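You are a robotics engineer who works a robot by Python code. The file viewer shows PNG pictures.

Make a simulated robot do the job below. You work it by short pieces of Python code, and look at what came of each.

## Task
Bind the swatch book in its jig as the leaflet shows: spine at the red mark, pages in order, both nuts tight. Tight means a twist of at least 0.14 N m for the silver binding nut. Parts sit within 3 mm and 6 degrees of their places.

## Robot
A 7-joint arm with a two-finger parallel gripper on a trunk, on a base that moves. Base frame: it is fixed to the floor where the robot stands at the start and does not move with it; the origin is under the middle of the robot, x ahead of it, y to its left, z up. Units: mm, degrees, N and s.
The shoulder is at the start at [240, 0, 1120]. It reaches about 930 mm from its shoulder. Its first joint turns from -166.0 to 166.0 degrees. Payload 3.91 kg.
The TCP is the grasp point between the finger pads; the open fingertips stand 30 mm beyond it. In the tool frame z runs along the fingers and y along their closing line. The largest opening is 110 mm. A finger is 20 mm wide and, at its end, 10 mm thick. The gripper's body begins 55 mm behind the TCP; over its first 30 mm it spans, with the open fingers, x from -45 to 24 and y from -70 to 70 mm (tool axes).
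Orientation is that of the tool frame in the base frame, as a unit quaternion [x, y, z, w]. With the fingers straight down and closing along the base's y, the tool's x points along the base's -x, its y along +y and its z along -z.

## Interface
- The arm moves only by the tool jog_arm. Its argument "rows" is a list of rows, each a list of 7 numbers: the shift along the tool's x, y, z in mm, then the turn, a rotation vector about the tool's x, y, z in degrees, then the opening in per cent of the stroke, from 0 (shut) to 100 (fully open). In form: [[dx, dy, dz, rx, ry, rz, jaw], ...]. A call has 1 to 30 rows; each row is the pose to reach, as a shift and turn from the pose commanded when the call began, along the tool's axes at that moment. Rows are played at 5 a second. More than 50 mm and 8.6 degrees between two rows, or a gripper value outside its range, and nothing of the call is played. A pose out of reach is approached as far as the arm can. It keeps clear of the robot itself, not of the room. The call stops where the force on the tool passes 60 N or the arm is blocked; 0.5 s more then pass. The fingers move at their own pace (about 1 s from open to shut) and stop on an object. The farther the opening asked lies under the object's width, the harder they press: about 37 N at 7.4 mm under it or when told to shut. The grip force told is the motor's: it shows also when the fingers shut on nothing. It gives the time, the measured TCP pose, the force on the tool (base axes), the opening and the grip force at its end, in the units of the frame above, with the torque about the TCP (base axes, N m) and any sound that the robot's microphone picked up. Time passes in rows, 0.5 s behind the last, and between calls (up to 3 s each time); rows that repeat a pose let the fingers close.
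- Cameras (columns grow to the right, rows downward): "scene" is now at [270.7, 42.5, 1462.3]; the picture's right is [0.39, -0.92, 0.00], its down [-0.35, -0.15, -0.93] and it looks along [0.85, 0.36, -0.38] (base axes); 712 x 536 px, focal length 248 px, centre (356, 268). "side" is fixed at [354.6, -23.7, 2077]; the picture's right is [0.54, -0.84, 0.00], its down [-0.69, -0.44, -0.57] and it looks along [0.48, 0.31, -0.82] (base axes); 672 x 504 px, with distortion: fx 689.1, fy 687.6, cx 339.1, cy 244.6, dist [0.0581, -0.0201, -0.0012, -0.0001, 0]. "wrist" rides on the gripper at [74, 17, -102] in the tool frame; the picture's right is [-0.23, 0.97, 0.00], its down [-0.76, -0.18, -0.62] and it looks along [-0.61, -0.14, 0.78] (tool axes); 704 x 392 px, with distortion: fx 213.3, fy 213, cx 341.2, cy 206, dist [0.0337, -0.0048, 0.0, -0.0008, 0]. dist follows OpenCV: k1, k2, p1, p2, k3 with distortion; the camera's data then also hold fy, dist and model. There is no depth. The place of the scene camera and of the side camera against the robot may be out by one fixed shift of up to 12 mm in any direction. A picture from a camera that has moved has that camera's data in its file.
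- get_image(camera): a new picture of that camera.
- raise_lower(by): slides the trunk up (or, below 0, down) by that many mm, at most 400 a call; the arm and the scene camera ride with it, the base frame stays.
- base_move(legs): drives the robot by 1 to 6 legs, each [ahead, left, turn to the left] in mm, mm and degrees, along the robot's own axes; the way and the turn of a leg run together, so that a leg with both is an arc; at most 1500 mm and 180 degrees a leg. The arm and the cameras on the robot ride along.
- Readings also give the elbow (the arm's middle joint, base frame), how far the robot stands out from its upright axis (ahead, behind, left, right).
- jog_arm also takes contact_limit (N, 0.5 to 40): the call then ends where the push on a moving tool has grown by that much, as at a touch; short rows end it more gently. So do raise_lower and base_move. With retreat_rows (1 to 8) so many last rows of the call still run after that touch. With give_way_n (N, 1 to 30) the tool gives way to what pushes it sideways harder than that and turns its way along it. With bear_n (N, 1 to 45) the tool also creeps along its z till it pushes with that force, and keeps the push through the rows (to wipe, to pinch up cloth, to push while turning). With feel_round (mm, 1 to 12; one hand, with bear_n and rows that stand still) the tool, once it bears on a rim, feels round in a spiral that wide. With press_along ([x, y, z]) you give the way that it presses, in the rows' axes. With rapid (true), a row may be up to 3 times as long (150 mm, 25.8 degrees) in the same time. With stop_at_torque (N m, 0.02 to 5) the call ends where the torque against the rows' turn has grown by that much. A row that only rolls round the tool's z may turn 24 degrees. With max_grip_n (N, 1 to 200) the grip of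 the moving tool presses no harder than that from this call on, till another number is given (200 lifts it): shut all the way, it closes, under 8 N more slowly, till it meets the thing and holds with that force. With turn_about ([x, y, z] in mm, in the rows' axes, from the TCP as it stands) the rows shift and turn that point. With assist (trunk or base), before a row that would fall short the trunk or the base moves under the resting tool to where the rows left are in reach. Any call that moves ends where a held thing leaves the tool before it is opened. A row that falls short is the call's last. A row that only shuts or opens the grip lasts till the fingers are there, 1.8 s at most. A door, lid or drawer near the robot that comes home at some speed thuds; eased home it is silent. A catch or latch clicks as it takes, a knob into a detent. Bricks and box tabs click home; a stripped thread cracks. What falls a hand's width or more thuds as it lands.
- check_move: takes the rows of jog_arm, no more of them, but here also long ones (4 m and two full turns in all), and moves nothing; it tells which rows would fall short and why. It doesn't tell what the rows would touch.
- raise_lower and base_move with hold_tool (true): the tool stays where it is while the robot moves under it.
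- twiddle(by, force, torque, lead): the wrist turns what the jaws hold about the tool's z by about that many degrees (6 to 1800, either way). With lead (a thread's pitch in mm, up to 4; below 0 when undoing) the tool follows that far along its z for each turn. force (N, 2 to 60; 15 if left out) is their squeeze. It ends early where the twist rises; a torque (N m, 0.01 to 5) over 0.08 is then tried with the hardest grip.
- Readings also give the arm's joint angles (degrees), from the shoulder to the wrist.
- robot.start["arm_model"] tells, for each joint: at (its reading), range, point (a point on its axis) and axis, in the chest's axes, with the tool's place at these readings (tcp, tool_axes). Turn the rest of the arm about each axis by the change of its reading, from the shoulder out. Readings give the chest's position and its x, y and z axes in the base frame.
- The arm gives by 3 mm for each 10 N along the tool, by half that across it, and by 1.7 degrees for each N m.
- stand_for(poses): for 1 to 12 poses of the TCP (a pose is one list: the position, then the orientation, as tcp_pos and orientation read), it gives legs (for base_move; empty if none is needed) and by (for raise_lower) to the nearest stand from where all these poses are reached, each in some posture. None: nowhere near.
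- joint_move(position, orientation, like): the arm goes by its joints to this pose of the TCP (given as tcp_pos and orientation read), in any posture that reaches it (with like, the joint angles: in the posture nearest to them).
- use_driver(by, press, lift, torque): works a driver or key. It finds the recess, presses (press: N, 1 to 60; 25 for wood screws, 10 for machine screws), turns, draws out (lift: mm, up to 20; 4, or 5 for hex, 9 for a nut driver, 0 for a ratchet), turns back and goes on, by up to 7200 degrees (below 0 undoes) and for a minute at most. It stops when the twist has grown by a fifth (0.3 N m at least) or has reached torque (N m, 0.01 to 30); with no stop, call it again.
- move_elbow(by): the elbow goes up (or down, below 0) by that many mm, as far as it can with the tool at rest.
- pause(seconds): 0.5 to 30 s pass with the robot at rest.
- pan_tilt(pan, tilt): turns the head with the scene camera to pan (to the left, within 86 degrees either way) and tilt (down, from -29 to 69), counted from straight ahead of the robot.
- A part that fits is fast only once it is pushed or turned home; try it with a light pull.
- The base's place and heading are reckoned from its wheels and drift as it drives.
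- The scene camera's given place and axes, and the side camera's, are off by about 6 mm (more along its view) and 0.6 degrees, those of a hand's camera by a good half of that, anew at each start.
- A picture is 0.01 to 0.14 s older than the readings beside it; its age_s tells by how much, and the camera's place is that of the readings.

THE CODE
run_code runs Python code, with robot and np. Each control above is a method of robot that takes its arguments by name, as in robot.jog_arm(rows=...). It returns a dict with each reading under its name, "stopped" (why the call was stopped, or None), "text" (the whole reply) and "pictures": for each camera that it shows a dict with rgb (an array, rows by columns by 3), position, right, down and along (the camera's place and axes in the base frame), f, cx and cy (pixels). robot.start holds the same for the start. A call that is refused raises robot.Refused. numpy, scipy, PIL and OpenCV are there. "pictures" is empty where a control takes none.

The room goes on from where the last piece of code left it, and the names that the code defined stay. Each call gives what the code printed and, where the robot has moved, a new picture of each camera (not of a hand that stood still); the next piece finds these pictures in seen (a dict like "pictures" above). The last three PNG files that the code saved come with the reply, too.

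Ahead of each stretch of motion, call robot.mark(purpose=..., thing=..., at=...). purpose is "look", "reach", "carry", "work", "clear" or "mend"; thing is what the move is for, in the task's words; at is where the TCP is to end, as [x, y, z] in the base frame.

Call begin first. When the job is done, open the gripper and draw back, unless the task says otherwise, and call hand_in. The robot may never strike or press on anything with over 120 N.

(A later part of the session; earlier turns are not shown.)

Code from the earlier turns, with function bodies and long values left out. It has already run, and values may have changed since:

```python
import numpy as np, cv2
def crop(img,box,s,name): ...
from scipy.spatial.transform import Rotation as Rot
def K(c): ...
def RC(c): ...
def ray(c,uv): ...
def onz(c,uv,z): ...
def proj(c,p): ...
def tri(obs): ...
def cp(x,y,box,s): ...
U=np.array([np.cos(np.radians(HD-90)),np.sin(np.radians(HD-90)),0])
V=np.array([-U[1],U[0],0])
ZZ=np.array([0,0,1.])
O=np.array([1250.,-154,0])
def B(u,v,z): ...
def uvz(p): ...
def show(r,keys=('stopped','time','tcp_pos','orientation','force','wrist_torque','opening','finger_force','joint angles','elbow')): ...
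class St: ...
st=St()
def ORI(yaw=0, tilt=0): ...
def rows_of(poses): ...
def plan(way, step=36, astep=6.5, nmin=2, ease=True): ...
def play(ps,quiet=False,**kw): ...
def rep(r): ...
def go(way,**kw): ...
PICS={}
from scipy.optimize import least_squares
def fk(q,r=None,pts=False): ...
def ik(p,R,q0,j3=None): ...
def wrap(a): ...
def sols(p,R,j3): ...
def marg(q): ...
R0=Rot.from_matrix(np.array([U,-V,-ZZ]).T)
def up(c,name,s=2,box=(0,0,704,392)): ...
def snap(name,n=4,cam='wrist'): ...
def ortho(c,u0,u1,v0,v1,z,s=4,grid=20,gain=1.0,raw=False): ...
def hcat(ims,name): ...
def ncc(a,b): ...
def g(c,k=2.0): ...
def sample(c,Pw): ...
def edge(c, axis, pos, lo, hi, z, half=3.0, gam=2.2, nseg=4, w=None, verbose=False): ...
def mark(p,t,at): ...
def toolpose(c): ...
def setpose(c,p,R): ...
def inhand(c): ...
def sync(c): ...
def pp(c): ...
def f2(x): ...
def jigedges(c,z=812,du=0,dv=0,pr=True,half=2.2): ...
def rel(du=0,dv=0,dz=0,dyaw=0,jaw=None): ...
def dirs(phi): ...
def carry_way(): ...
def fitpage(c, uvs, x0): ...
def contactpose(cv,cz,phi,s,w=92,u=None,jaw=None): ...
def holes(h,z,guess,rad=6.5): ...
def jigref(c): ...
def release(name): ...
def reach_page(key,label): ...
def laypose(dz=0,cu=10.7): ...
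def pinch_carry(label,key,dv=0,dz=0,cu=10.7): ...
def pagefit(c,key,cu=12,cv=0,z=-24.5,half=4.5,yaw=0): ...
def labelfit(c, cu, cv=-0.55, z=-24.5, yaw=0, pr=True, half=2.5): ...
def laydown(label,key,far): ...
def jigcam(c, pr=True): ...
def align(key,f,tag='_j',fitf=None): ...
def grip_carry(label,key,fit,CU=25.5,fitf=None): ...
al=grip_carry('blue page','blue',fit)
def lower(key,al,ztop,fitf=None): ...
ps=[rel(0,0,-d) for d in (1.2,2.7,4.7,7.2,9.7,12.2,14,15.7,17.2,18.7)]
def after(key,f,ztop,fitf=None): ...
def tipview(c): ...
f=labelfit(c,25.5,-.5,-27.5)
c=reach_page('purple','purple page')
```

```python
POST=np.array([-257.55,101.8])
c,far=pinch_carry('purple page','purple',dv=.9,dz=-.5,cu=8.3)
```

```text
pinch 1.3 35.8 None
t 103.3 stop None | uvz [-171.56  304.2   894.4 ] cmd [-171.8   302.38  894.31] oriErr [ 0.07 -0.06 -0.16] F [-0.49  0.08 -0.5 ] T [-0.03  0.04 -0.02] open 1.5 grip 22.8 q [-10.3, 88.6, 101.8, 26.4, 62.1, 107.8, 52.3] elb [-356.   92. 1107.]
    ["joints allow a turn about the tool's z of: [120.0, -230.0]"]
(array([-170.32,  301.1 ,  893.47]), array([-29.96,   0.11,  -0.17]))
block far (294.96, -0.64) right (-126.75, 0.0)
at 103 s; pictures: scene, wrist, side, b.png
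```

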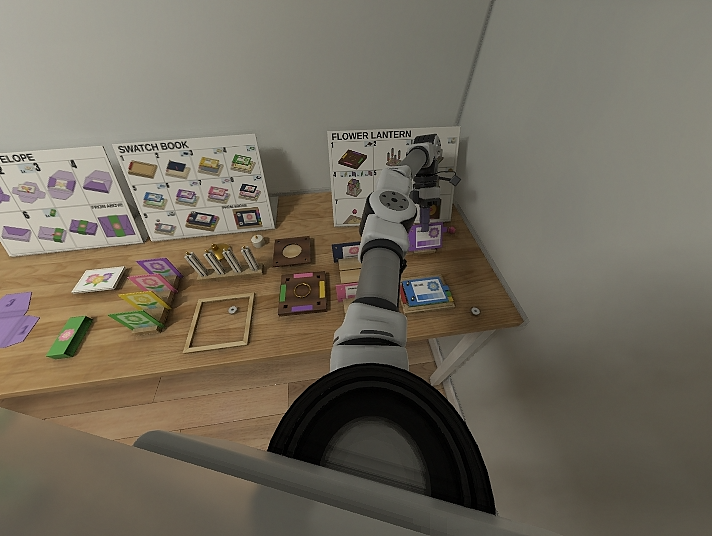

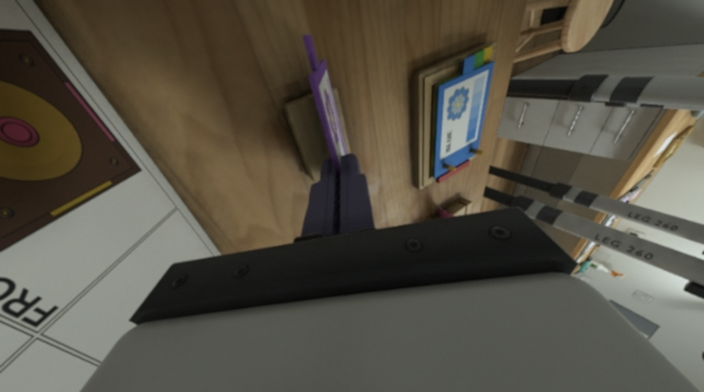

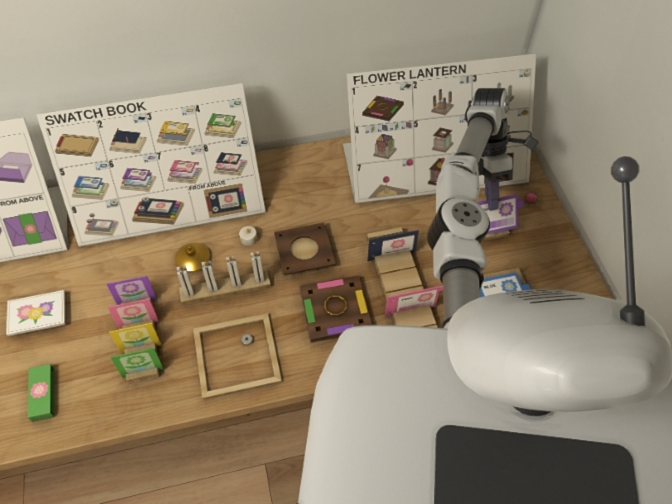

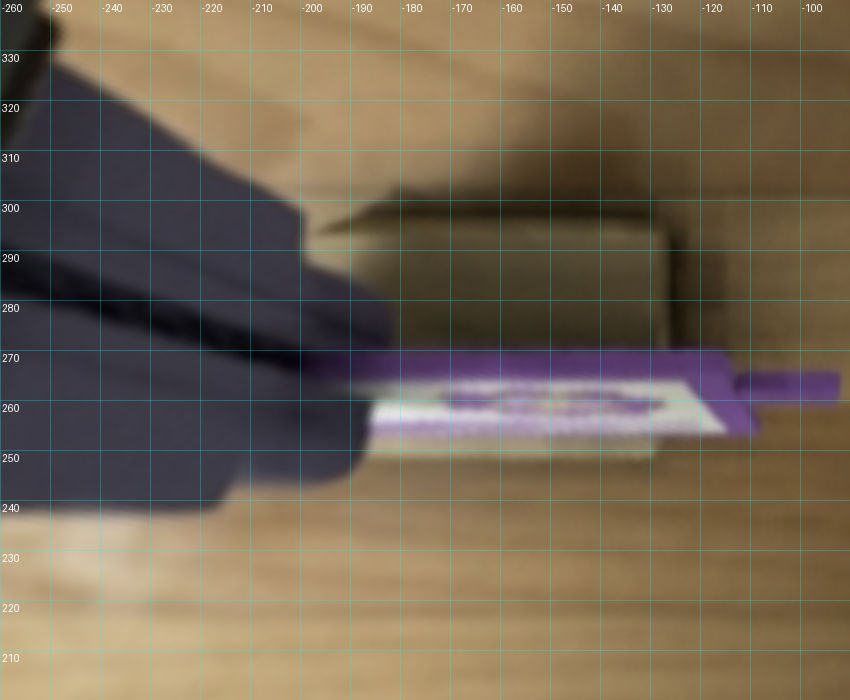

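```python
c=laydown('purple page','purple',294.3)
fit=pagefit(c,'purple',9,0,-24); fit=labelfit(c,*fit)
```

```text
set down stopped in row 4:  [-170.59  303.47  892.5 ] [-171.36  303.6   891.76]
L 90.96580600345128 off 2.3249737566914064 s 3.3341939965487173
t 108.3 stop None | uvz [-170.57  275.96  838.8 ] cmd [-170.98  278.3   839.8 ] oriErr [-0.02  0.26  0.31] F [0.   0.28 0.  ] T [ 0.03 -0.01 -0.01] open 92.3 grip 0.1 q [-29.5, 94.7, 107.9, 77.5, 81.1, 73.8, 23.6] elb [-474.  107. 1141.]
    ["joints allow a turn about the tool's z of: [140.0, -200.0]"]
(array([-169.88,  276.82,  839.02]), array([-0.22,  0.15,  0.1 ]))
page in hand: centre 8.58 0.25 top -23.75 yaw 0.72 slopes 0.84 0.6 0.68
label: centre 8.56 0.28 top -23.32 yaw 0.71 slopes 0.71 0.71 length 80.18
at 108 s; pictures: scene, wrist, side, a.png
```

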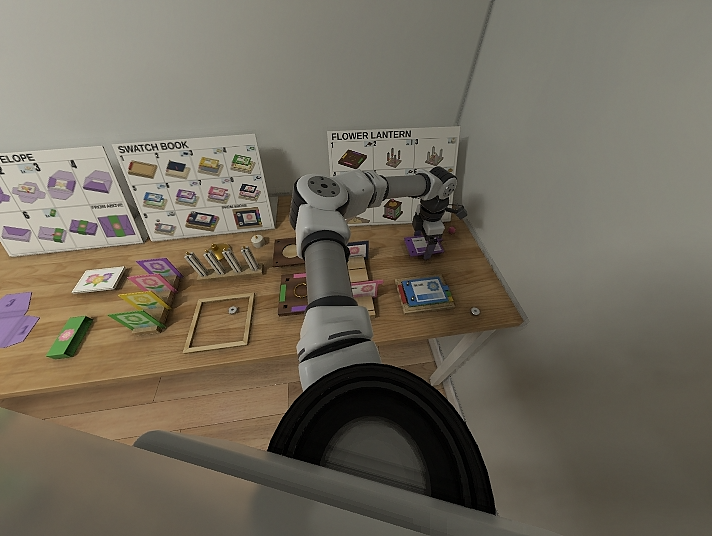

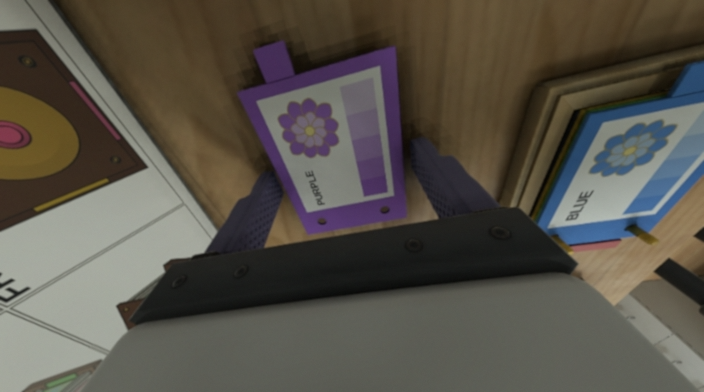

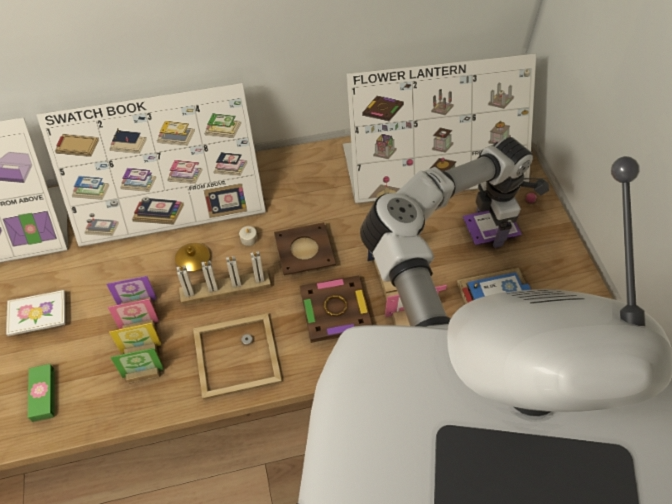

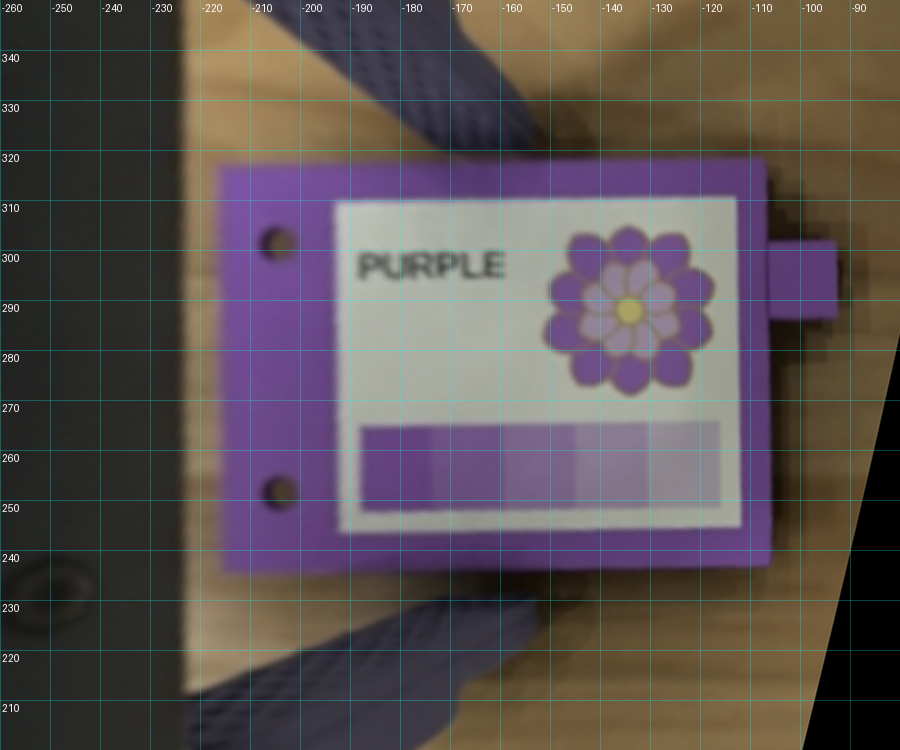

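```python
def grip_carry(label,key,fit,CU=25.5,fitf=None):
    cu,cv,z,yaw=fit; sync(PICS[key+'_l2']); a=np.tan(np.radians(yaw))
    du=cu-CU; dv=cv-a*CU+.55; dz=float(np.clip(z+24.6,-3,3)); print('adjust',du,dv,dz,yaw)
    p0=rel(du,dv,dz,yaw); mark('reach',label+', by its edges',p0[0])
    r=play([rel(du*.5,dv*.6+.5,dz*.5,yaw*.6),p0,p0,(p0[0],p0[1],60)],max_grip_n=18,quiet=True); print('grip',r['opening'],r['finger_force'])
    assert 79<r['opening']<83.5
    c=snap(key+'_g',3); f=(fitf or labelfit)(c,CU,-.55,-25,0,half=4); sync(c)
    assert f[2]>-27.3
    u,v,z=uvz(st.p); tu=POST[0]+43-f[0]-.5; tz=843.3-f[2]; tv=POST[1]+.7
    mark('carry',label+' onto the posts',B(tu,tv,852))
    go([(B(u-3,v-8,z+22),st.R,60),(B(u+(tu-u)*.6,180,881),ORI(yaw*.3),60),(B(tu+1.5,tv+6,877),ORI(0),60),(B(tu,tv,tz-.5),ORI(-.2-f[3]),60)],step=24)
    return align(key,f,fitf=fitf)
al=grip_carry('purple page','purple',fit)
```

```text
adjust -16.93999999999999 0.5174597154740685 1.2808754470078654 0.71
grip 81.0 15.4
label: centre 26.61 -0.52 top -24.09 yaw 0.01 slopes 0.02 0.01 length 80.2
t 112.9 stop None | uvz [-241.35  102.52  868.  ] cmd [-241.66  102.5   866.89] oriErr [-0.23  0.34  0.42] F [ 0.5  0.2 -0.4] T [-0.01  0.    0.02] open 81.0 grip 14.7 q [-47.0, 104.1, 106.4, 120.6, 85.2, 69.0, -1.1] elb [-576.   76. 1200.]
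    ["joints allow a turn about the tool's z of: [170.0, -170.0]"]
label: centre 26.62 -0.52 top -24.09 yaw 0.01 slopes 0.02 0.0 length 80.19
jigcam shift [-0.08  0.04  1.01] near slope -0.29
pose [-239.98  102.53  868.34] [-0.4   0.03  0.09] holes [-256.38  101.81  844.27] -> du -1.17 dv -0.01 dyaw -0.39
at 113 s; pictures: scene, wrist, side, a.png
```

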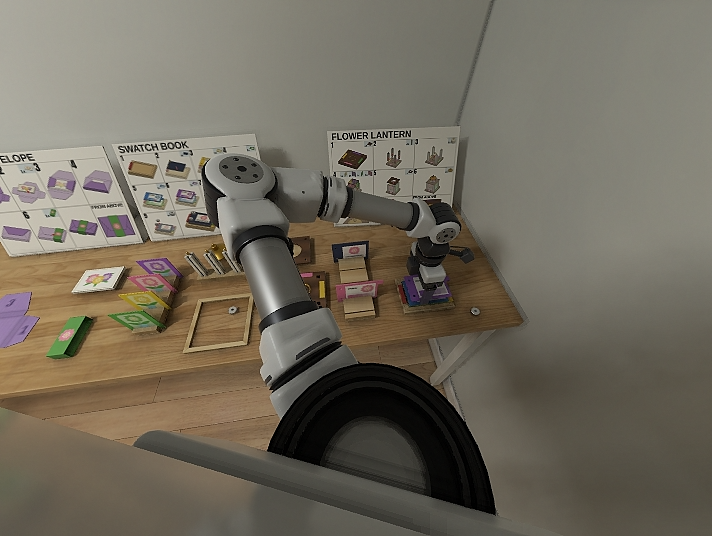

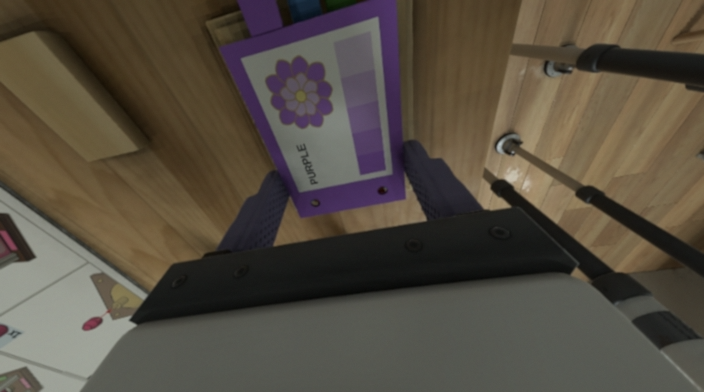

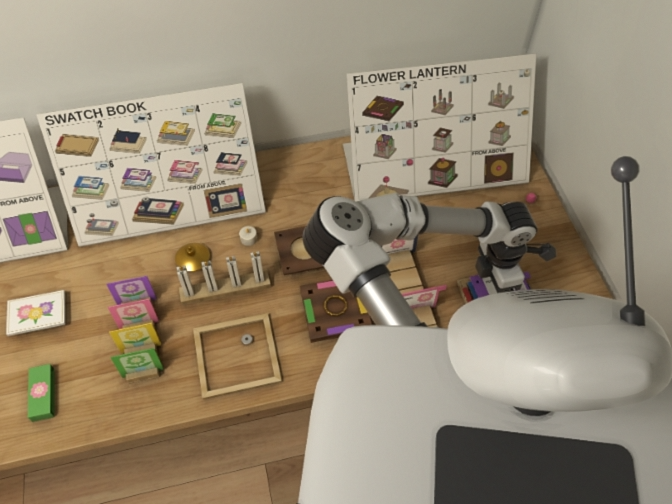

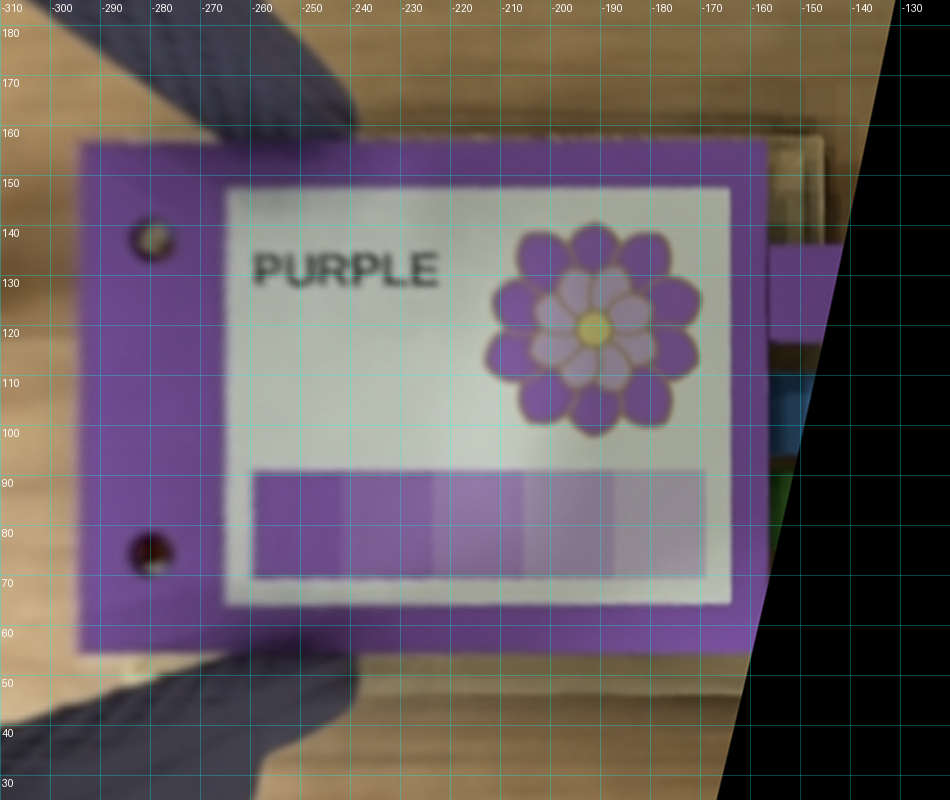

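```python
def holeview(c,f):
    h=inhand(c); hu=f[0]-43
    hcat([ortho(h,hu-10,hu+10,f[1]-35,f[1]-15,f[2],s=22,grid=2,gain=2),ortho(h,hu-10,hu+10,f[1]+15,f[1]+35,f[2],s=22,grid=2,gain=2)],'b.png')
def totips(key,al,fitf=None):
    du,dv,dy,hz,f=al; assert abs(du)<4.5 and abs(dv)<4.5 and abs(dy)<2
    dv+=np.radians(dy)*(43-f[0]); D=hz-840.4
    play([rel(du,dv,-D*.3,dy),rel(du,dv,-D*.7,dy),rel(du,dv,-D,dy)],contact_limit=4.5)
    al=align(key,f,'_j2',fitf); holeview(PICS[key+'_j2'],al[4]); return al
def slide(key,al,ztop,fitf=None):
    du,dv,dy,hz,f=al; assert np.hypot(du,dv)<1.8
    if np.hypot(du,dv)>.55: play([rel(du*.85,dv*.85,-.2)],quiet=True)
    D=hz-ztop; ds=[1.2,2.7,4.7]
    while ds[-1]<D-6: ds.append(ds[-1]+2.5)
    while ds[-1]<D+1.5: ds.append(ds[-1]+1.5)
    play([rel(0,0,-d) for d in ds],contact_limit=6,give_way_n=2)
    return after(key,f,ztop,fitf)
al=totips('purple',al)
if np.hypot(al[0],al[1])<1.3: slide('purple',al,825)
```

```text
t 113.8 stop None | uvz [-241.08  101.95  863.2 ] cmd [-242.83  102.38  863.02] oriErr [ 0.11 -0.04  0.3 ] F [-0.42  0.15 -0.4 ] T [0.01 0.01 0.01] open 81.0 grip 14.6 q [-46.9, 103.9, 107.0, 120.8, 86.3, 68.5, -1.2] elb [-578.   74. 1195.]
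    ["joints allow a turn about the tool's z of: [170.0, -170.0]"]
label: centre 26.62 -0.51 top -24.11 yaw 0.01 slopes 0.02 0.01 length 80.2
jigcam shift [-1.15 -0.04  1.09] near slope 0.09
pose [-240.17  101.99  864.34] [ 0.2  -0.09 -0.37] holes [-256.51  101.65  840.21] -> du -1.04 dv 0.15 dyaw 0.19
t 116.8 stop stopped in row 10: the force on the tool changed by as much as was asked; the commanded pose now lies on the row's line, as far along as the tool got | uvz [-241.51  101.67  851.5 ] cmd [-241.51  101.67  851.5 ] oriErr [0. 0. 0.] F [0.51 0.63 0.7 ] T [ 0.01 -0.01 -0.02] open 81.0 grip 15.0 q [-46.6, 103.2, 108.4, 120.9, 88.1, 67.6, -2.0] elb [-575.   79. 1190.]
    ["joints allow a turn about the tool's z of: [170.0, -170.0]", "stopped in row 10: the force on the tool changed by as much as was asked; the commanded pose now lies on the row's line, as far along as the tool got"]
label: centre 26.62 -0.51 top -24.11 yaw 0.01 slopes 0.02 0.01 length 80.2
jigcam shift [ 0.1  -0.66  0.32] near slope -0.09
pose [-241.02  101.3   852.59] [ 0.55  0.   -0.29] page top 828.4873583821229 aim 825 hole -257.40377314973335 100.79383851521979
at 117 s; pictures: scene, wrist, side, b.png, a.png
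```

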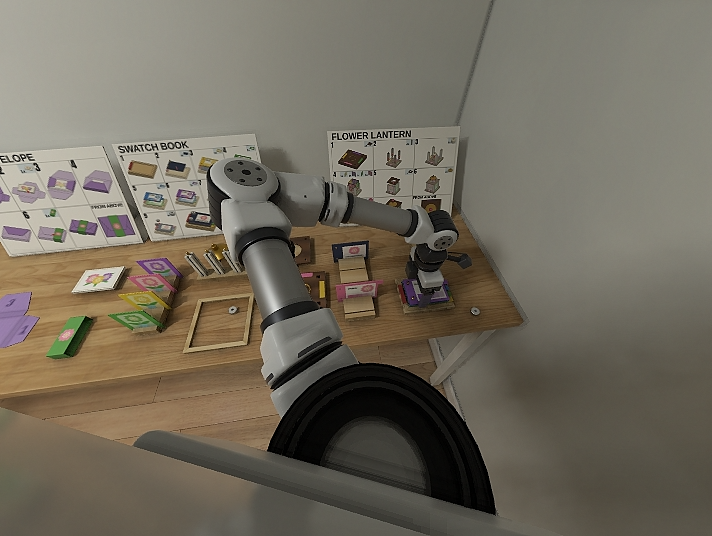

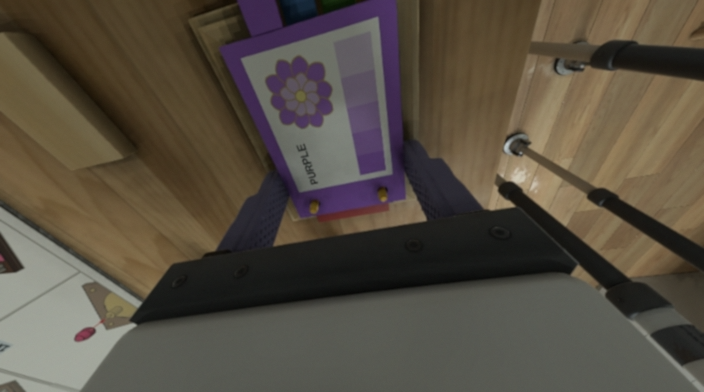

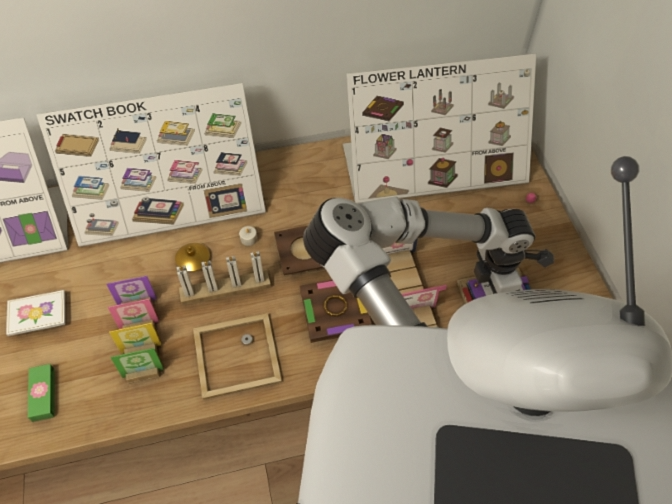

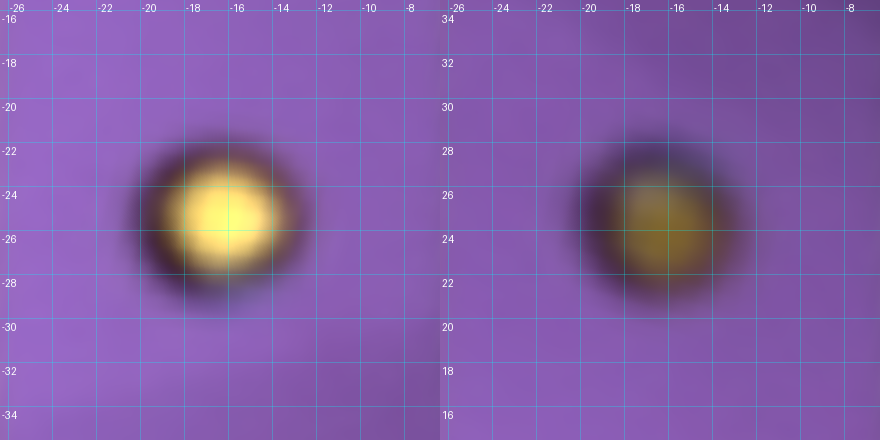

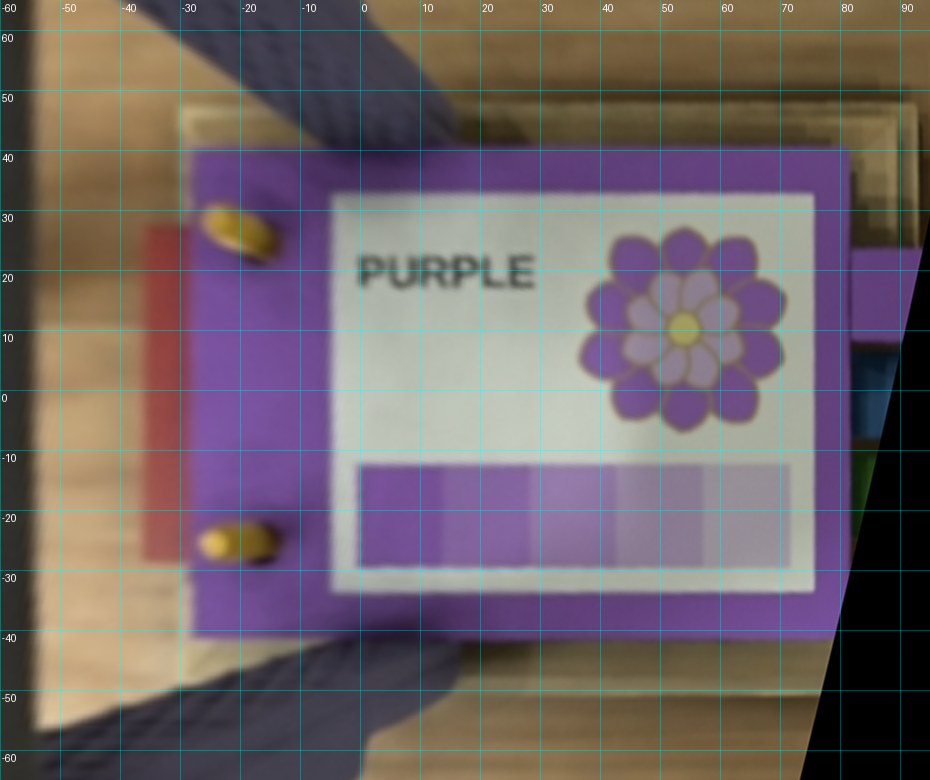

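```python
def release(name):
    mark('clear',name,st.p+35*ZZ)
    p=rel(0,0,.7); play([p,(p[0],p[1],81)],quiet=True)
    c=snap(name+'_rel',5); ortho(c,-300,-135,35,175,826,s=5,grid=10,gain=1.5).save('a.png'); print(pp(c),jigref(c)); return c
c=release('purple page'); sync(c); d=tipview(c); f=labelfit(c,26.5,-.5,-28); print('top',pp(d)[0][2]+f[2])
c=reach_page('pink','pink page')
```

```text
(array([-240.41,  100.46,  851.91]), array([ 0.38, -0.08, -0.37])) (-144.83, 45.64, -0.27)
jigcam shift [-0.74  1.02  1.75] near slope -0.38
label: centre 26.65 -0.46 top -29.01 yaw -0.07 slopes -0.05 -0.08 length 80.32
top 824.6518837965806
t 120.4 stop None | uvz [-414.3   112.89  892.7 ] cmd [-413.6  113.   895. ] oriErr [-0.21  0.09 -0.26] F [-0.56  0.29  0.2 ] T [ 0.01  0.02 -0.01] open 20.5 grip 0.1 q [-78.1, 103.7, 100.5, 129.5, 85.6, 73.4, 20.5] elb [-730.  -39. 1200.]
    ["joints allow a turn about the tool's z of: [150.0, -190.0]"]
(array([-414.29,  113.17,  893.39]), array([-0.18, -0.12, -0.36]))
at 120 s; pictures: scene, wrist, side, a.png, c.png, b.png
```

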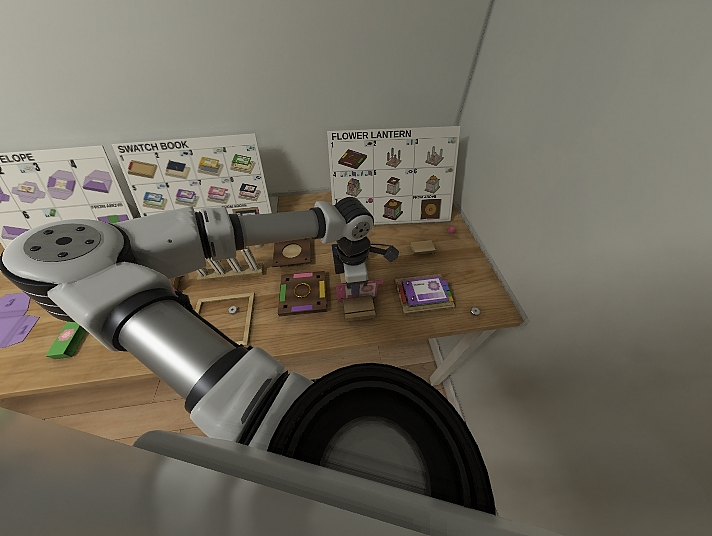

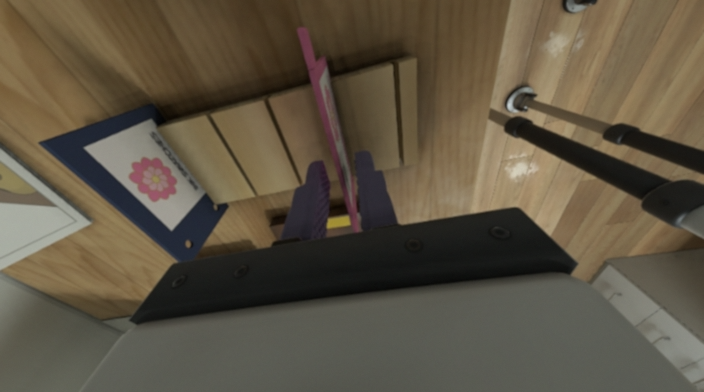

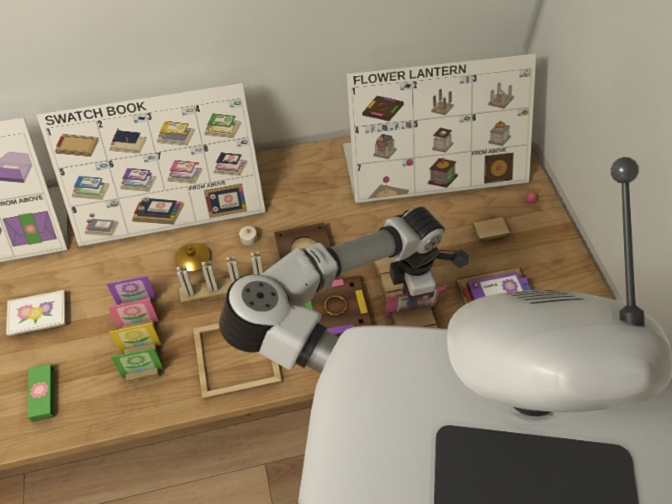

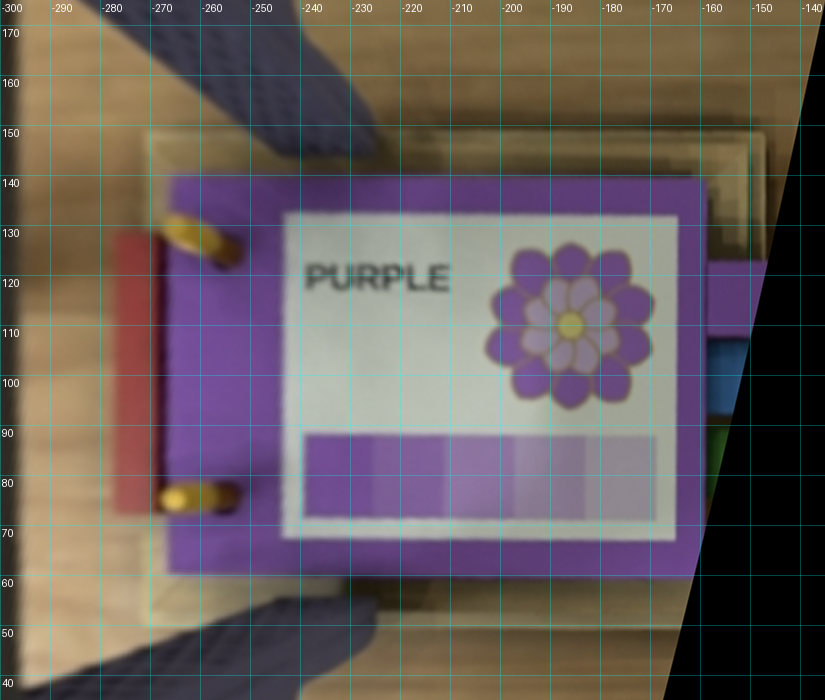

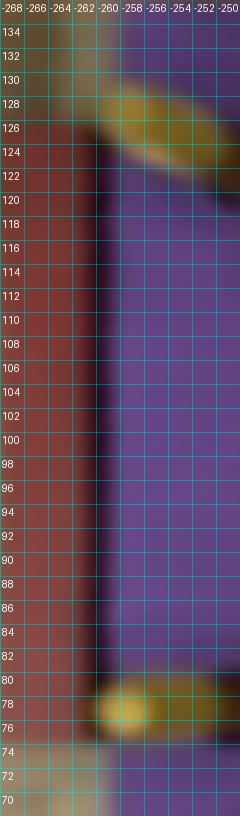

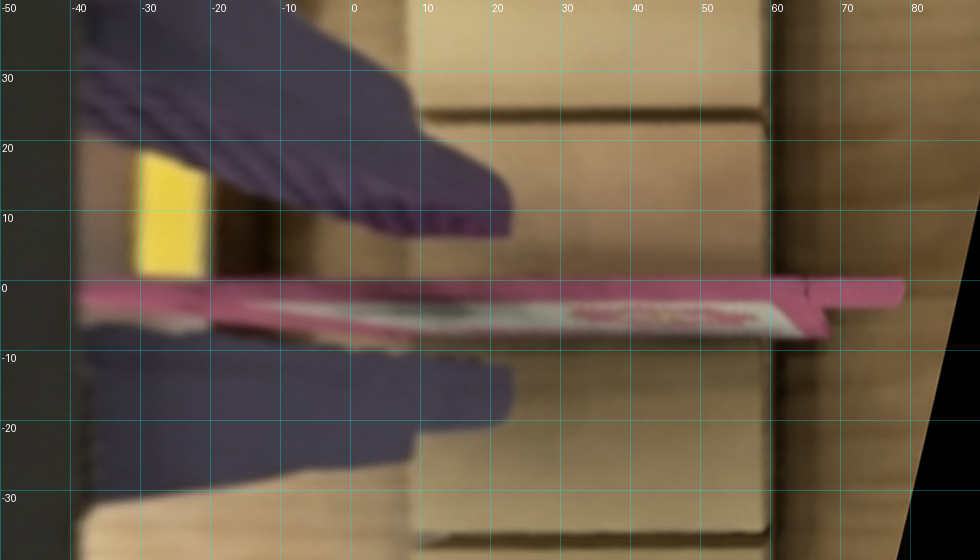

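```python
POST=np.array([-257.5,101.9])
c,far=pinch_carry('pink page','pink',dv=-.7,dz=0,cu=10)
```

```text
pinch 1.1 33.2 None
t 125.8 stop None | uvz [-174.82  304.25  893.8 ] cmd [-173.5   302.38  894.31] oriErr [-0.03  0.2   0.19] F [-0.42  0.43 -0.5 ] T [-0.01 -0.01  0.02] open 1.3 grip 22.9 q [-10.2, 88.5, 101.4, 25.3, 62.6, 108.3, 52.9] elb [-356.   92. 1104.]
    ["joints allow a turn about the tool's z of: [120.0, -230.0]"]
(array([-174.52,  304.  ,  895.57]), array([-30.06,  -0.09,   0.1 ]))
block far (295.11, -1.63) right (-127.7, 0.0)
at 126 s; pictures: scene, wrist, side, b.png
```

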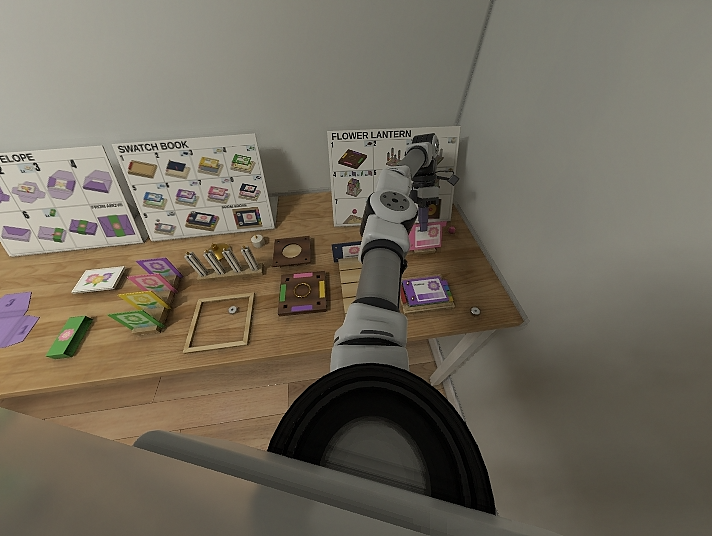

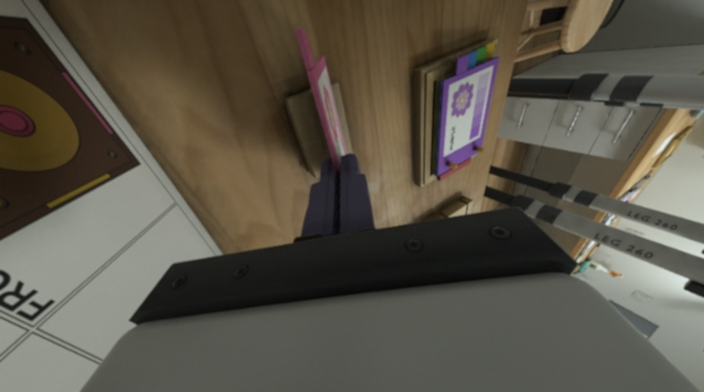

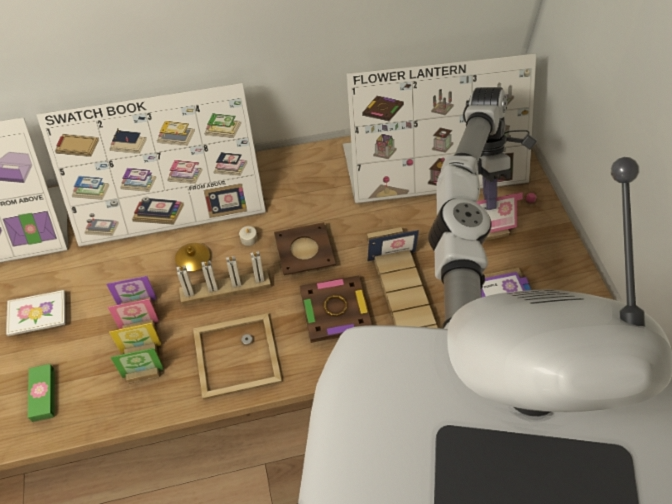

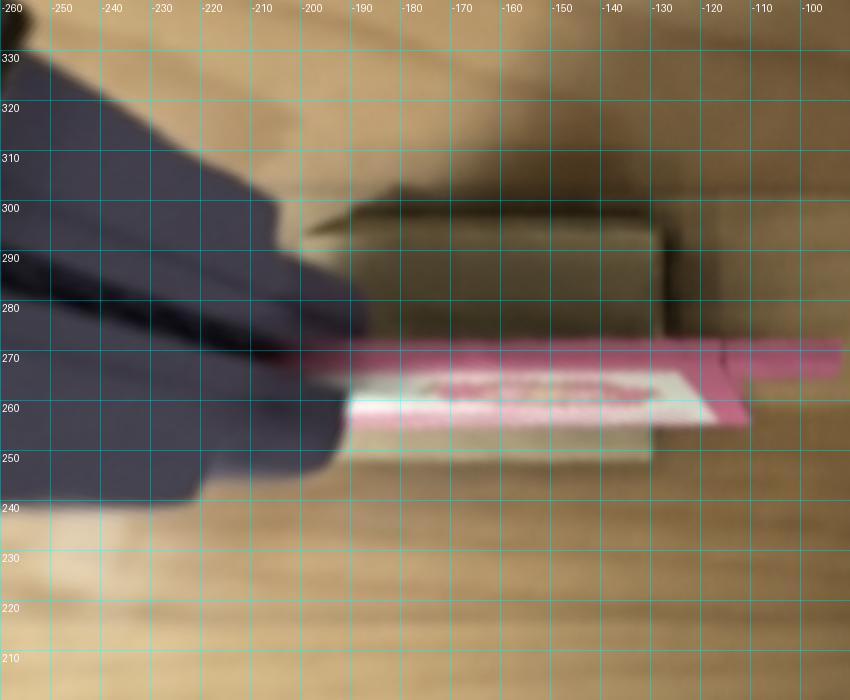

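```python
c=laydown('pink page','pink',294.0)
fit=pagefit(c,'pink',10,0,-24); fit=labelfit(c,*fit)
```

```text
set down stopped in row 5:  [-173.96  300.49  892.6 ] [-174.86  301.36  893.37]
L 91.5 off -0.5564385426077365 s 2.7999999999999945
t 130.8 stop None | uvz [-175.75  279.31  840.5 ] cmd [-174.41  278.    839.8 ] oriErr [ 0.13  0.32 -0.05] F [0.64 0.2  1.  ] T [-0.06  0.03 -0.01] open 92.0 grip 0.0 q [-30.0, 94.4, 107.4, 77.5, 81.7, 74.4, 23.9] elb [-476.  106. 1138.]
    ["joints allow a turn about the tool's z of: [140.0, -200.0]"]
(array([-173.05,  279.5 ,  839.  ]), array([-0.07,  0.25,  0.09]))
page in hand: centre 10.64 -0.19 top -24.03 yaw 0.45 slopes 0.62 0.27 0.45
label: centre 10.59 -0.17 top -23.78 yaw 0.46 slopes 0.51 0.42 length 80.07
at 131 s; pictures: scene, wrist, side, a.png
```

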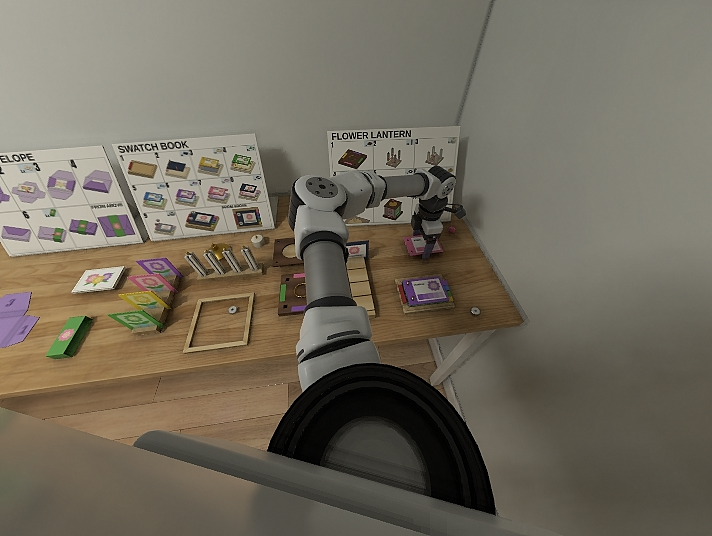

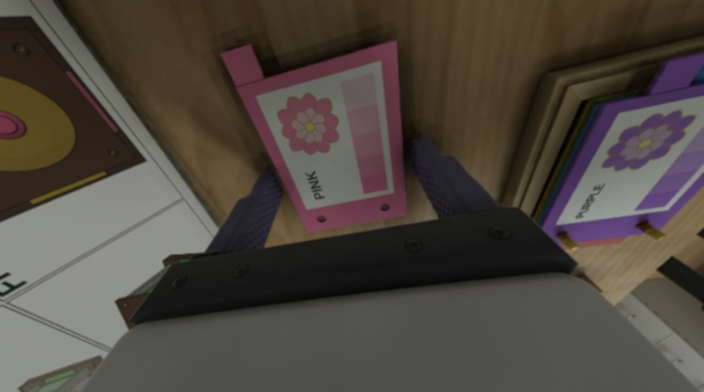

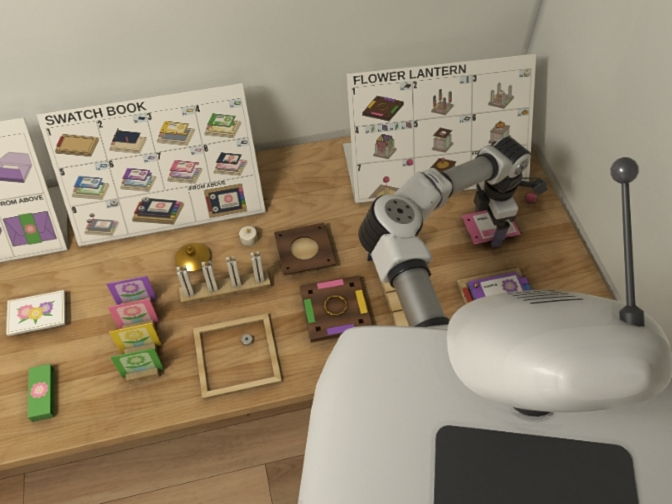

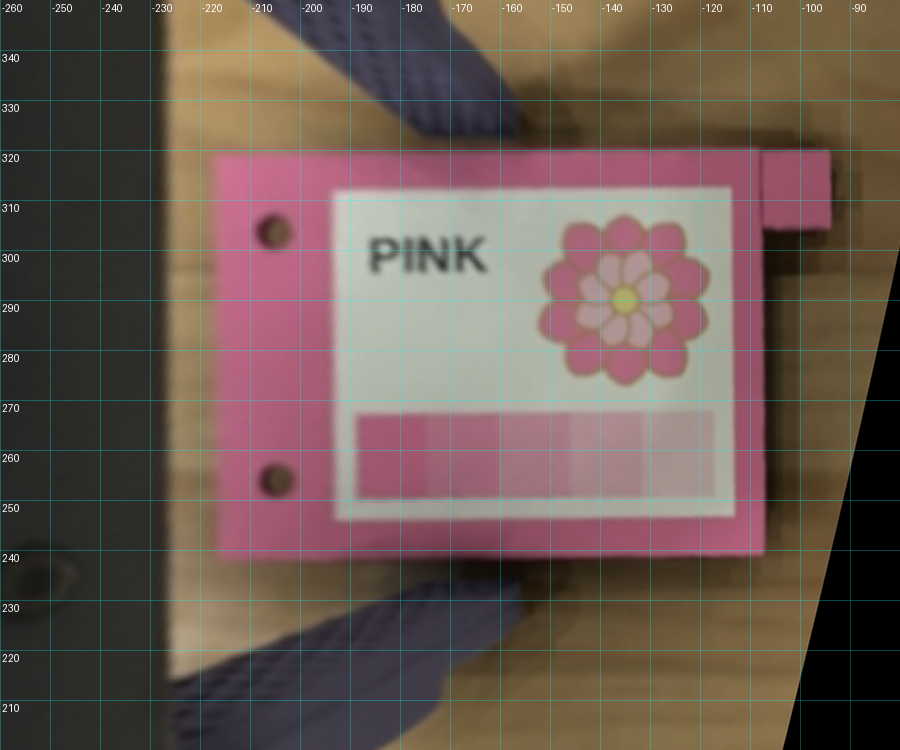

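```python
def hp(c):
    gimg=np.log(np.clip(np.asarray(c['rgb'],np.float32).mean(2),8,255)); return cv2.GaussianBlur(gimg,(0,0),.8)-cv2.GaussianBlur(gimg,(0,0),4)
def mkref(c):
    d=jigcam(c,False); yy,xx=np.mgrid[4:300:1,4:700:1]; uv=np.c_[xx.ravel(),yy.ravel()].astype(float)
    n=cv2.undistortPoints(uv[:,None],K(d),np.array(d['dist']))[:,0]; r=np.c_[n,np.ones(len(n))]@RC(d).T; o=np.array(d['position'])
    def at(z): return o+r*((z-o[2])/r[:,2])[:,None]
    def tb(Pw): return np.c_[(Pw-O)@U,(Pw-O)@V,Pw[:,2]]
    Pt=at(800.5);T=tb(Pt);Pr=at(812.5);Tr=tb(Pr)
    onr=(Tr[:,0]>-203)&(Tr[:,0]<-125)&(Tr[:,1]>244)&(Tr[:,1]<299); onj=(Tr[:,1]>42)&(Tr[:,1]<60)&(Tr[:,0]>-290)
    Pw=np.where((onr|onj)[:,None],Pr,Pt)
    m=np.zeros((392,704),np.uint8); cv2.fillPoly(m,[np.array([(190,0),(404,0),(410,125),(440,130),(500,200),(530,195),(704,330),(704,392),(0,392),(110,320),(165,245),(235,185),(255,160),(190,30)])],1)
    ok=(m[yy.ravel(),xx.ravel()]==0)&(T[:,1]>-18)&(T[:,1]<385)&(r[:,2]<0)
    H=hp(c); gy,gx=np.gradient(H); gm=np.hypot(gx,gy)[yy.ravel(),xx.ravel()]; ok&=gm>np.percentile(gm[ok],60)
    return dict(P=Pw[ok][::2],val=H[yy.ravel(),xx.ravel()][ok][::2])
from scipy.ndimage import map_coordinates
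def regcam(c,ref,pr=True):
    p,R=toolpose(c); H=hp(c); Hs=cv2.GaussianBlur(H,(0,0),1.5)
    def cam(x): return setpose(c,p+x[0]*U+x[1]*V+x[2]*ZZ,Rot.from_rotvec(np.radians(x[3]*U+x[4]*V+x[5]*ZZ))*R)
    def f(x,Hh):
        uv=proj(cam(x),ref['P']); return np.r_[(map_coordinates(Hh,[uv[:,1],uv[:,0]],order=1,mode='nearest')-ref['val'])/.02,x[:3]/1.0*3,x[3:]/.2*3]
    x=np.zeros(6)
    for Hh in (Hs,H): x=least_squares(f,x,args=(Hh,),loss='soft_l1',diff_step=None,x_scale=[1,1,1,.2,.2,.2],jac=lambda x,Hh:np.array([(f(x+e,Hh)-f(x-e,Hh))/(2*e.sum()) for e in np.diag([.1,.1,.1,.02,.02,.02])]).T).x
    if pr: print('reg',x)
    return cam(x)
REF=mkref(PICS['purple_j2']); print(len(REF['P']))
def holepos(d,hu=-16.4):
    pt,Rt=toolpose(d); return uvz(pt+(Rt*R0.inv()).apply(hu*U-.5*V-24.5*ZZ))
for n in ('purple_j','blue_j','blue_j2','blue_d','y1'):
    print(n,holepos(jigcam(PICS[n],False)),holepos(regcam(PICS[n],REF,False)),holepos(PICS[n]))
```

```text
12570
purple_j [-256.4   101.83  843.85] [-256.35  101.66  843.63] [-256.32  101.79  842.84]
blue_j [-256.72  100.58  844.55] [-256.95  100.7   844.34] [-255.88  100.43  843.4 ]
blue_j2 [-256.45  102.64  844.15] [-256.32  102.47  844.09] [-255.8   102.42  843.1 ]
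blue_d [-257.23  103.43  825.95] [-256.86  103.52  826.36] [-258.89  104.01  825.79]
y1 [-261.59  102.1   844.94] [-261.21  101.9   844.57] [-261.36  102.24  844.26]
at 131 s; pictures: none, as the robot has not moved
```

```python
jigcam0=jigcam
def jigcam(c,pr=True): return regcam(c,REF,pr)
al=grip_carry('pink page','pink',fit)
```

```text
adjust -14.909999999999982 0.1749994072246498 0.8160732939978388 0.46499999999999997
grip 81.2 18.1
label: centre 25.91 -0.53 top -23.80 yaw 0.03 slopes 0.07 -0.02 length 80.11
t 135.3 stop None | uvz [-240.35  103.06  868.2 ] cmd [-240.91  102.6   866.6 ] oriErr [-0.02  0.26 -0.19] F [ 0.28 -0.43 -0.3 ] T [-0.   -0.01  0.01] open 81.0 grip 17.8 q [-47.4, 103.6, 105.8, 120.9, 85.6, 69.8, -0.6] elb [-581.   77. 1194.]
    ["joints allow a turn about the tool's z of: [170.0, -170.0]"]
label: centre 25.91 -0.53 top -23.82 yaw 0.02 slopes 0.06 -0.02 length 80.11
reg [-0.47 -0.87  1.32  0.16 -0.05  0.13]
pose [-241.48  101.51  868.72] [-0.15  0.18 -0.37] holes [-258.65  101.01  844.95] -> du 1.15 dv 0.89 dyaw 0.03
at 135 s; pictures: scene, wrist, side, a.png
```

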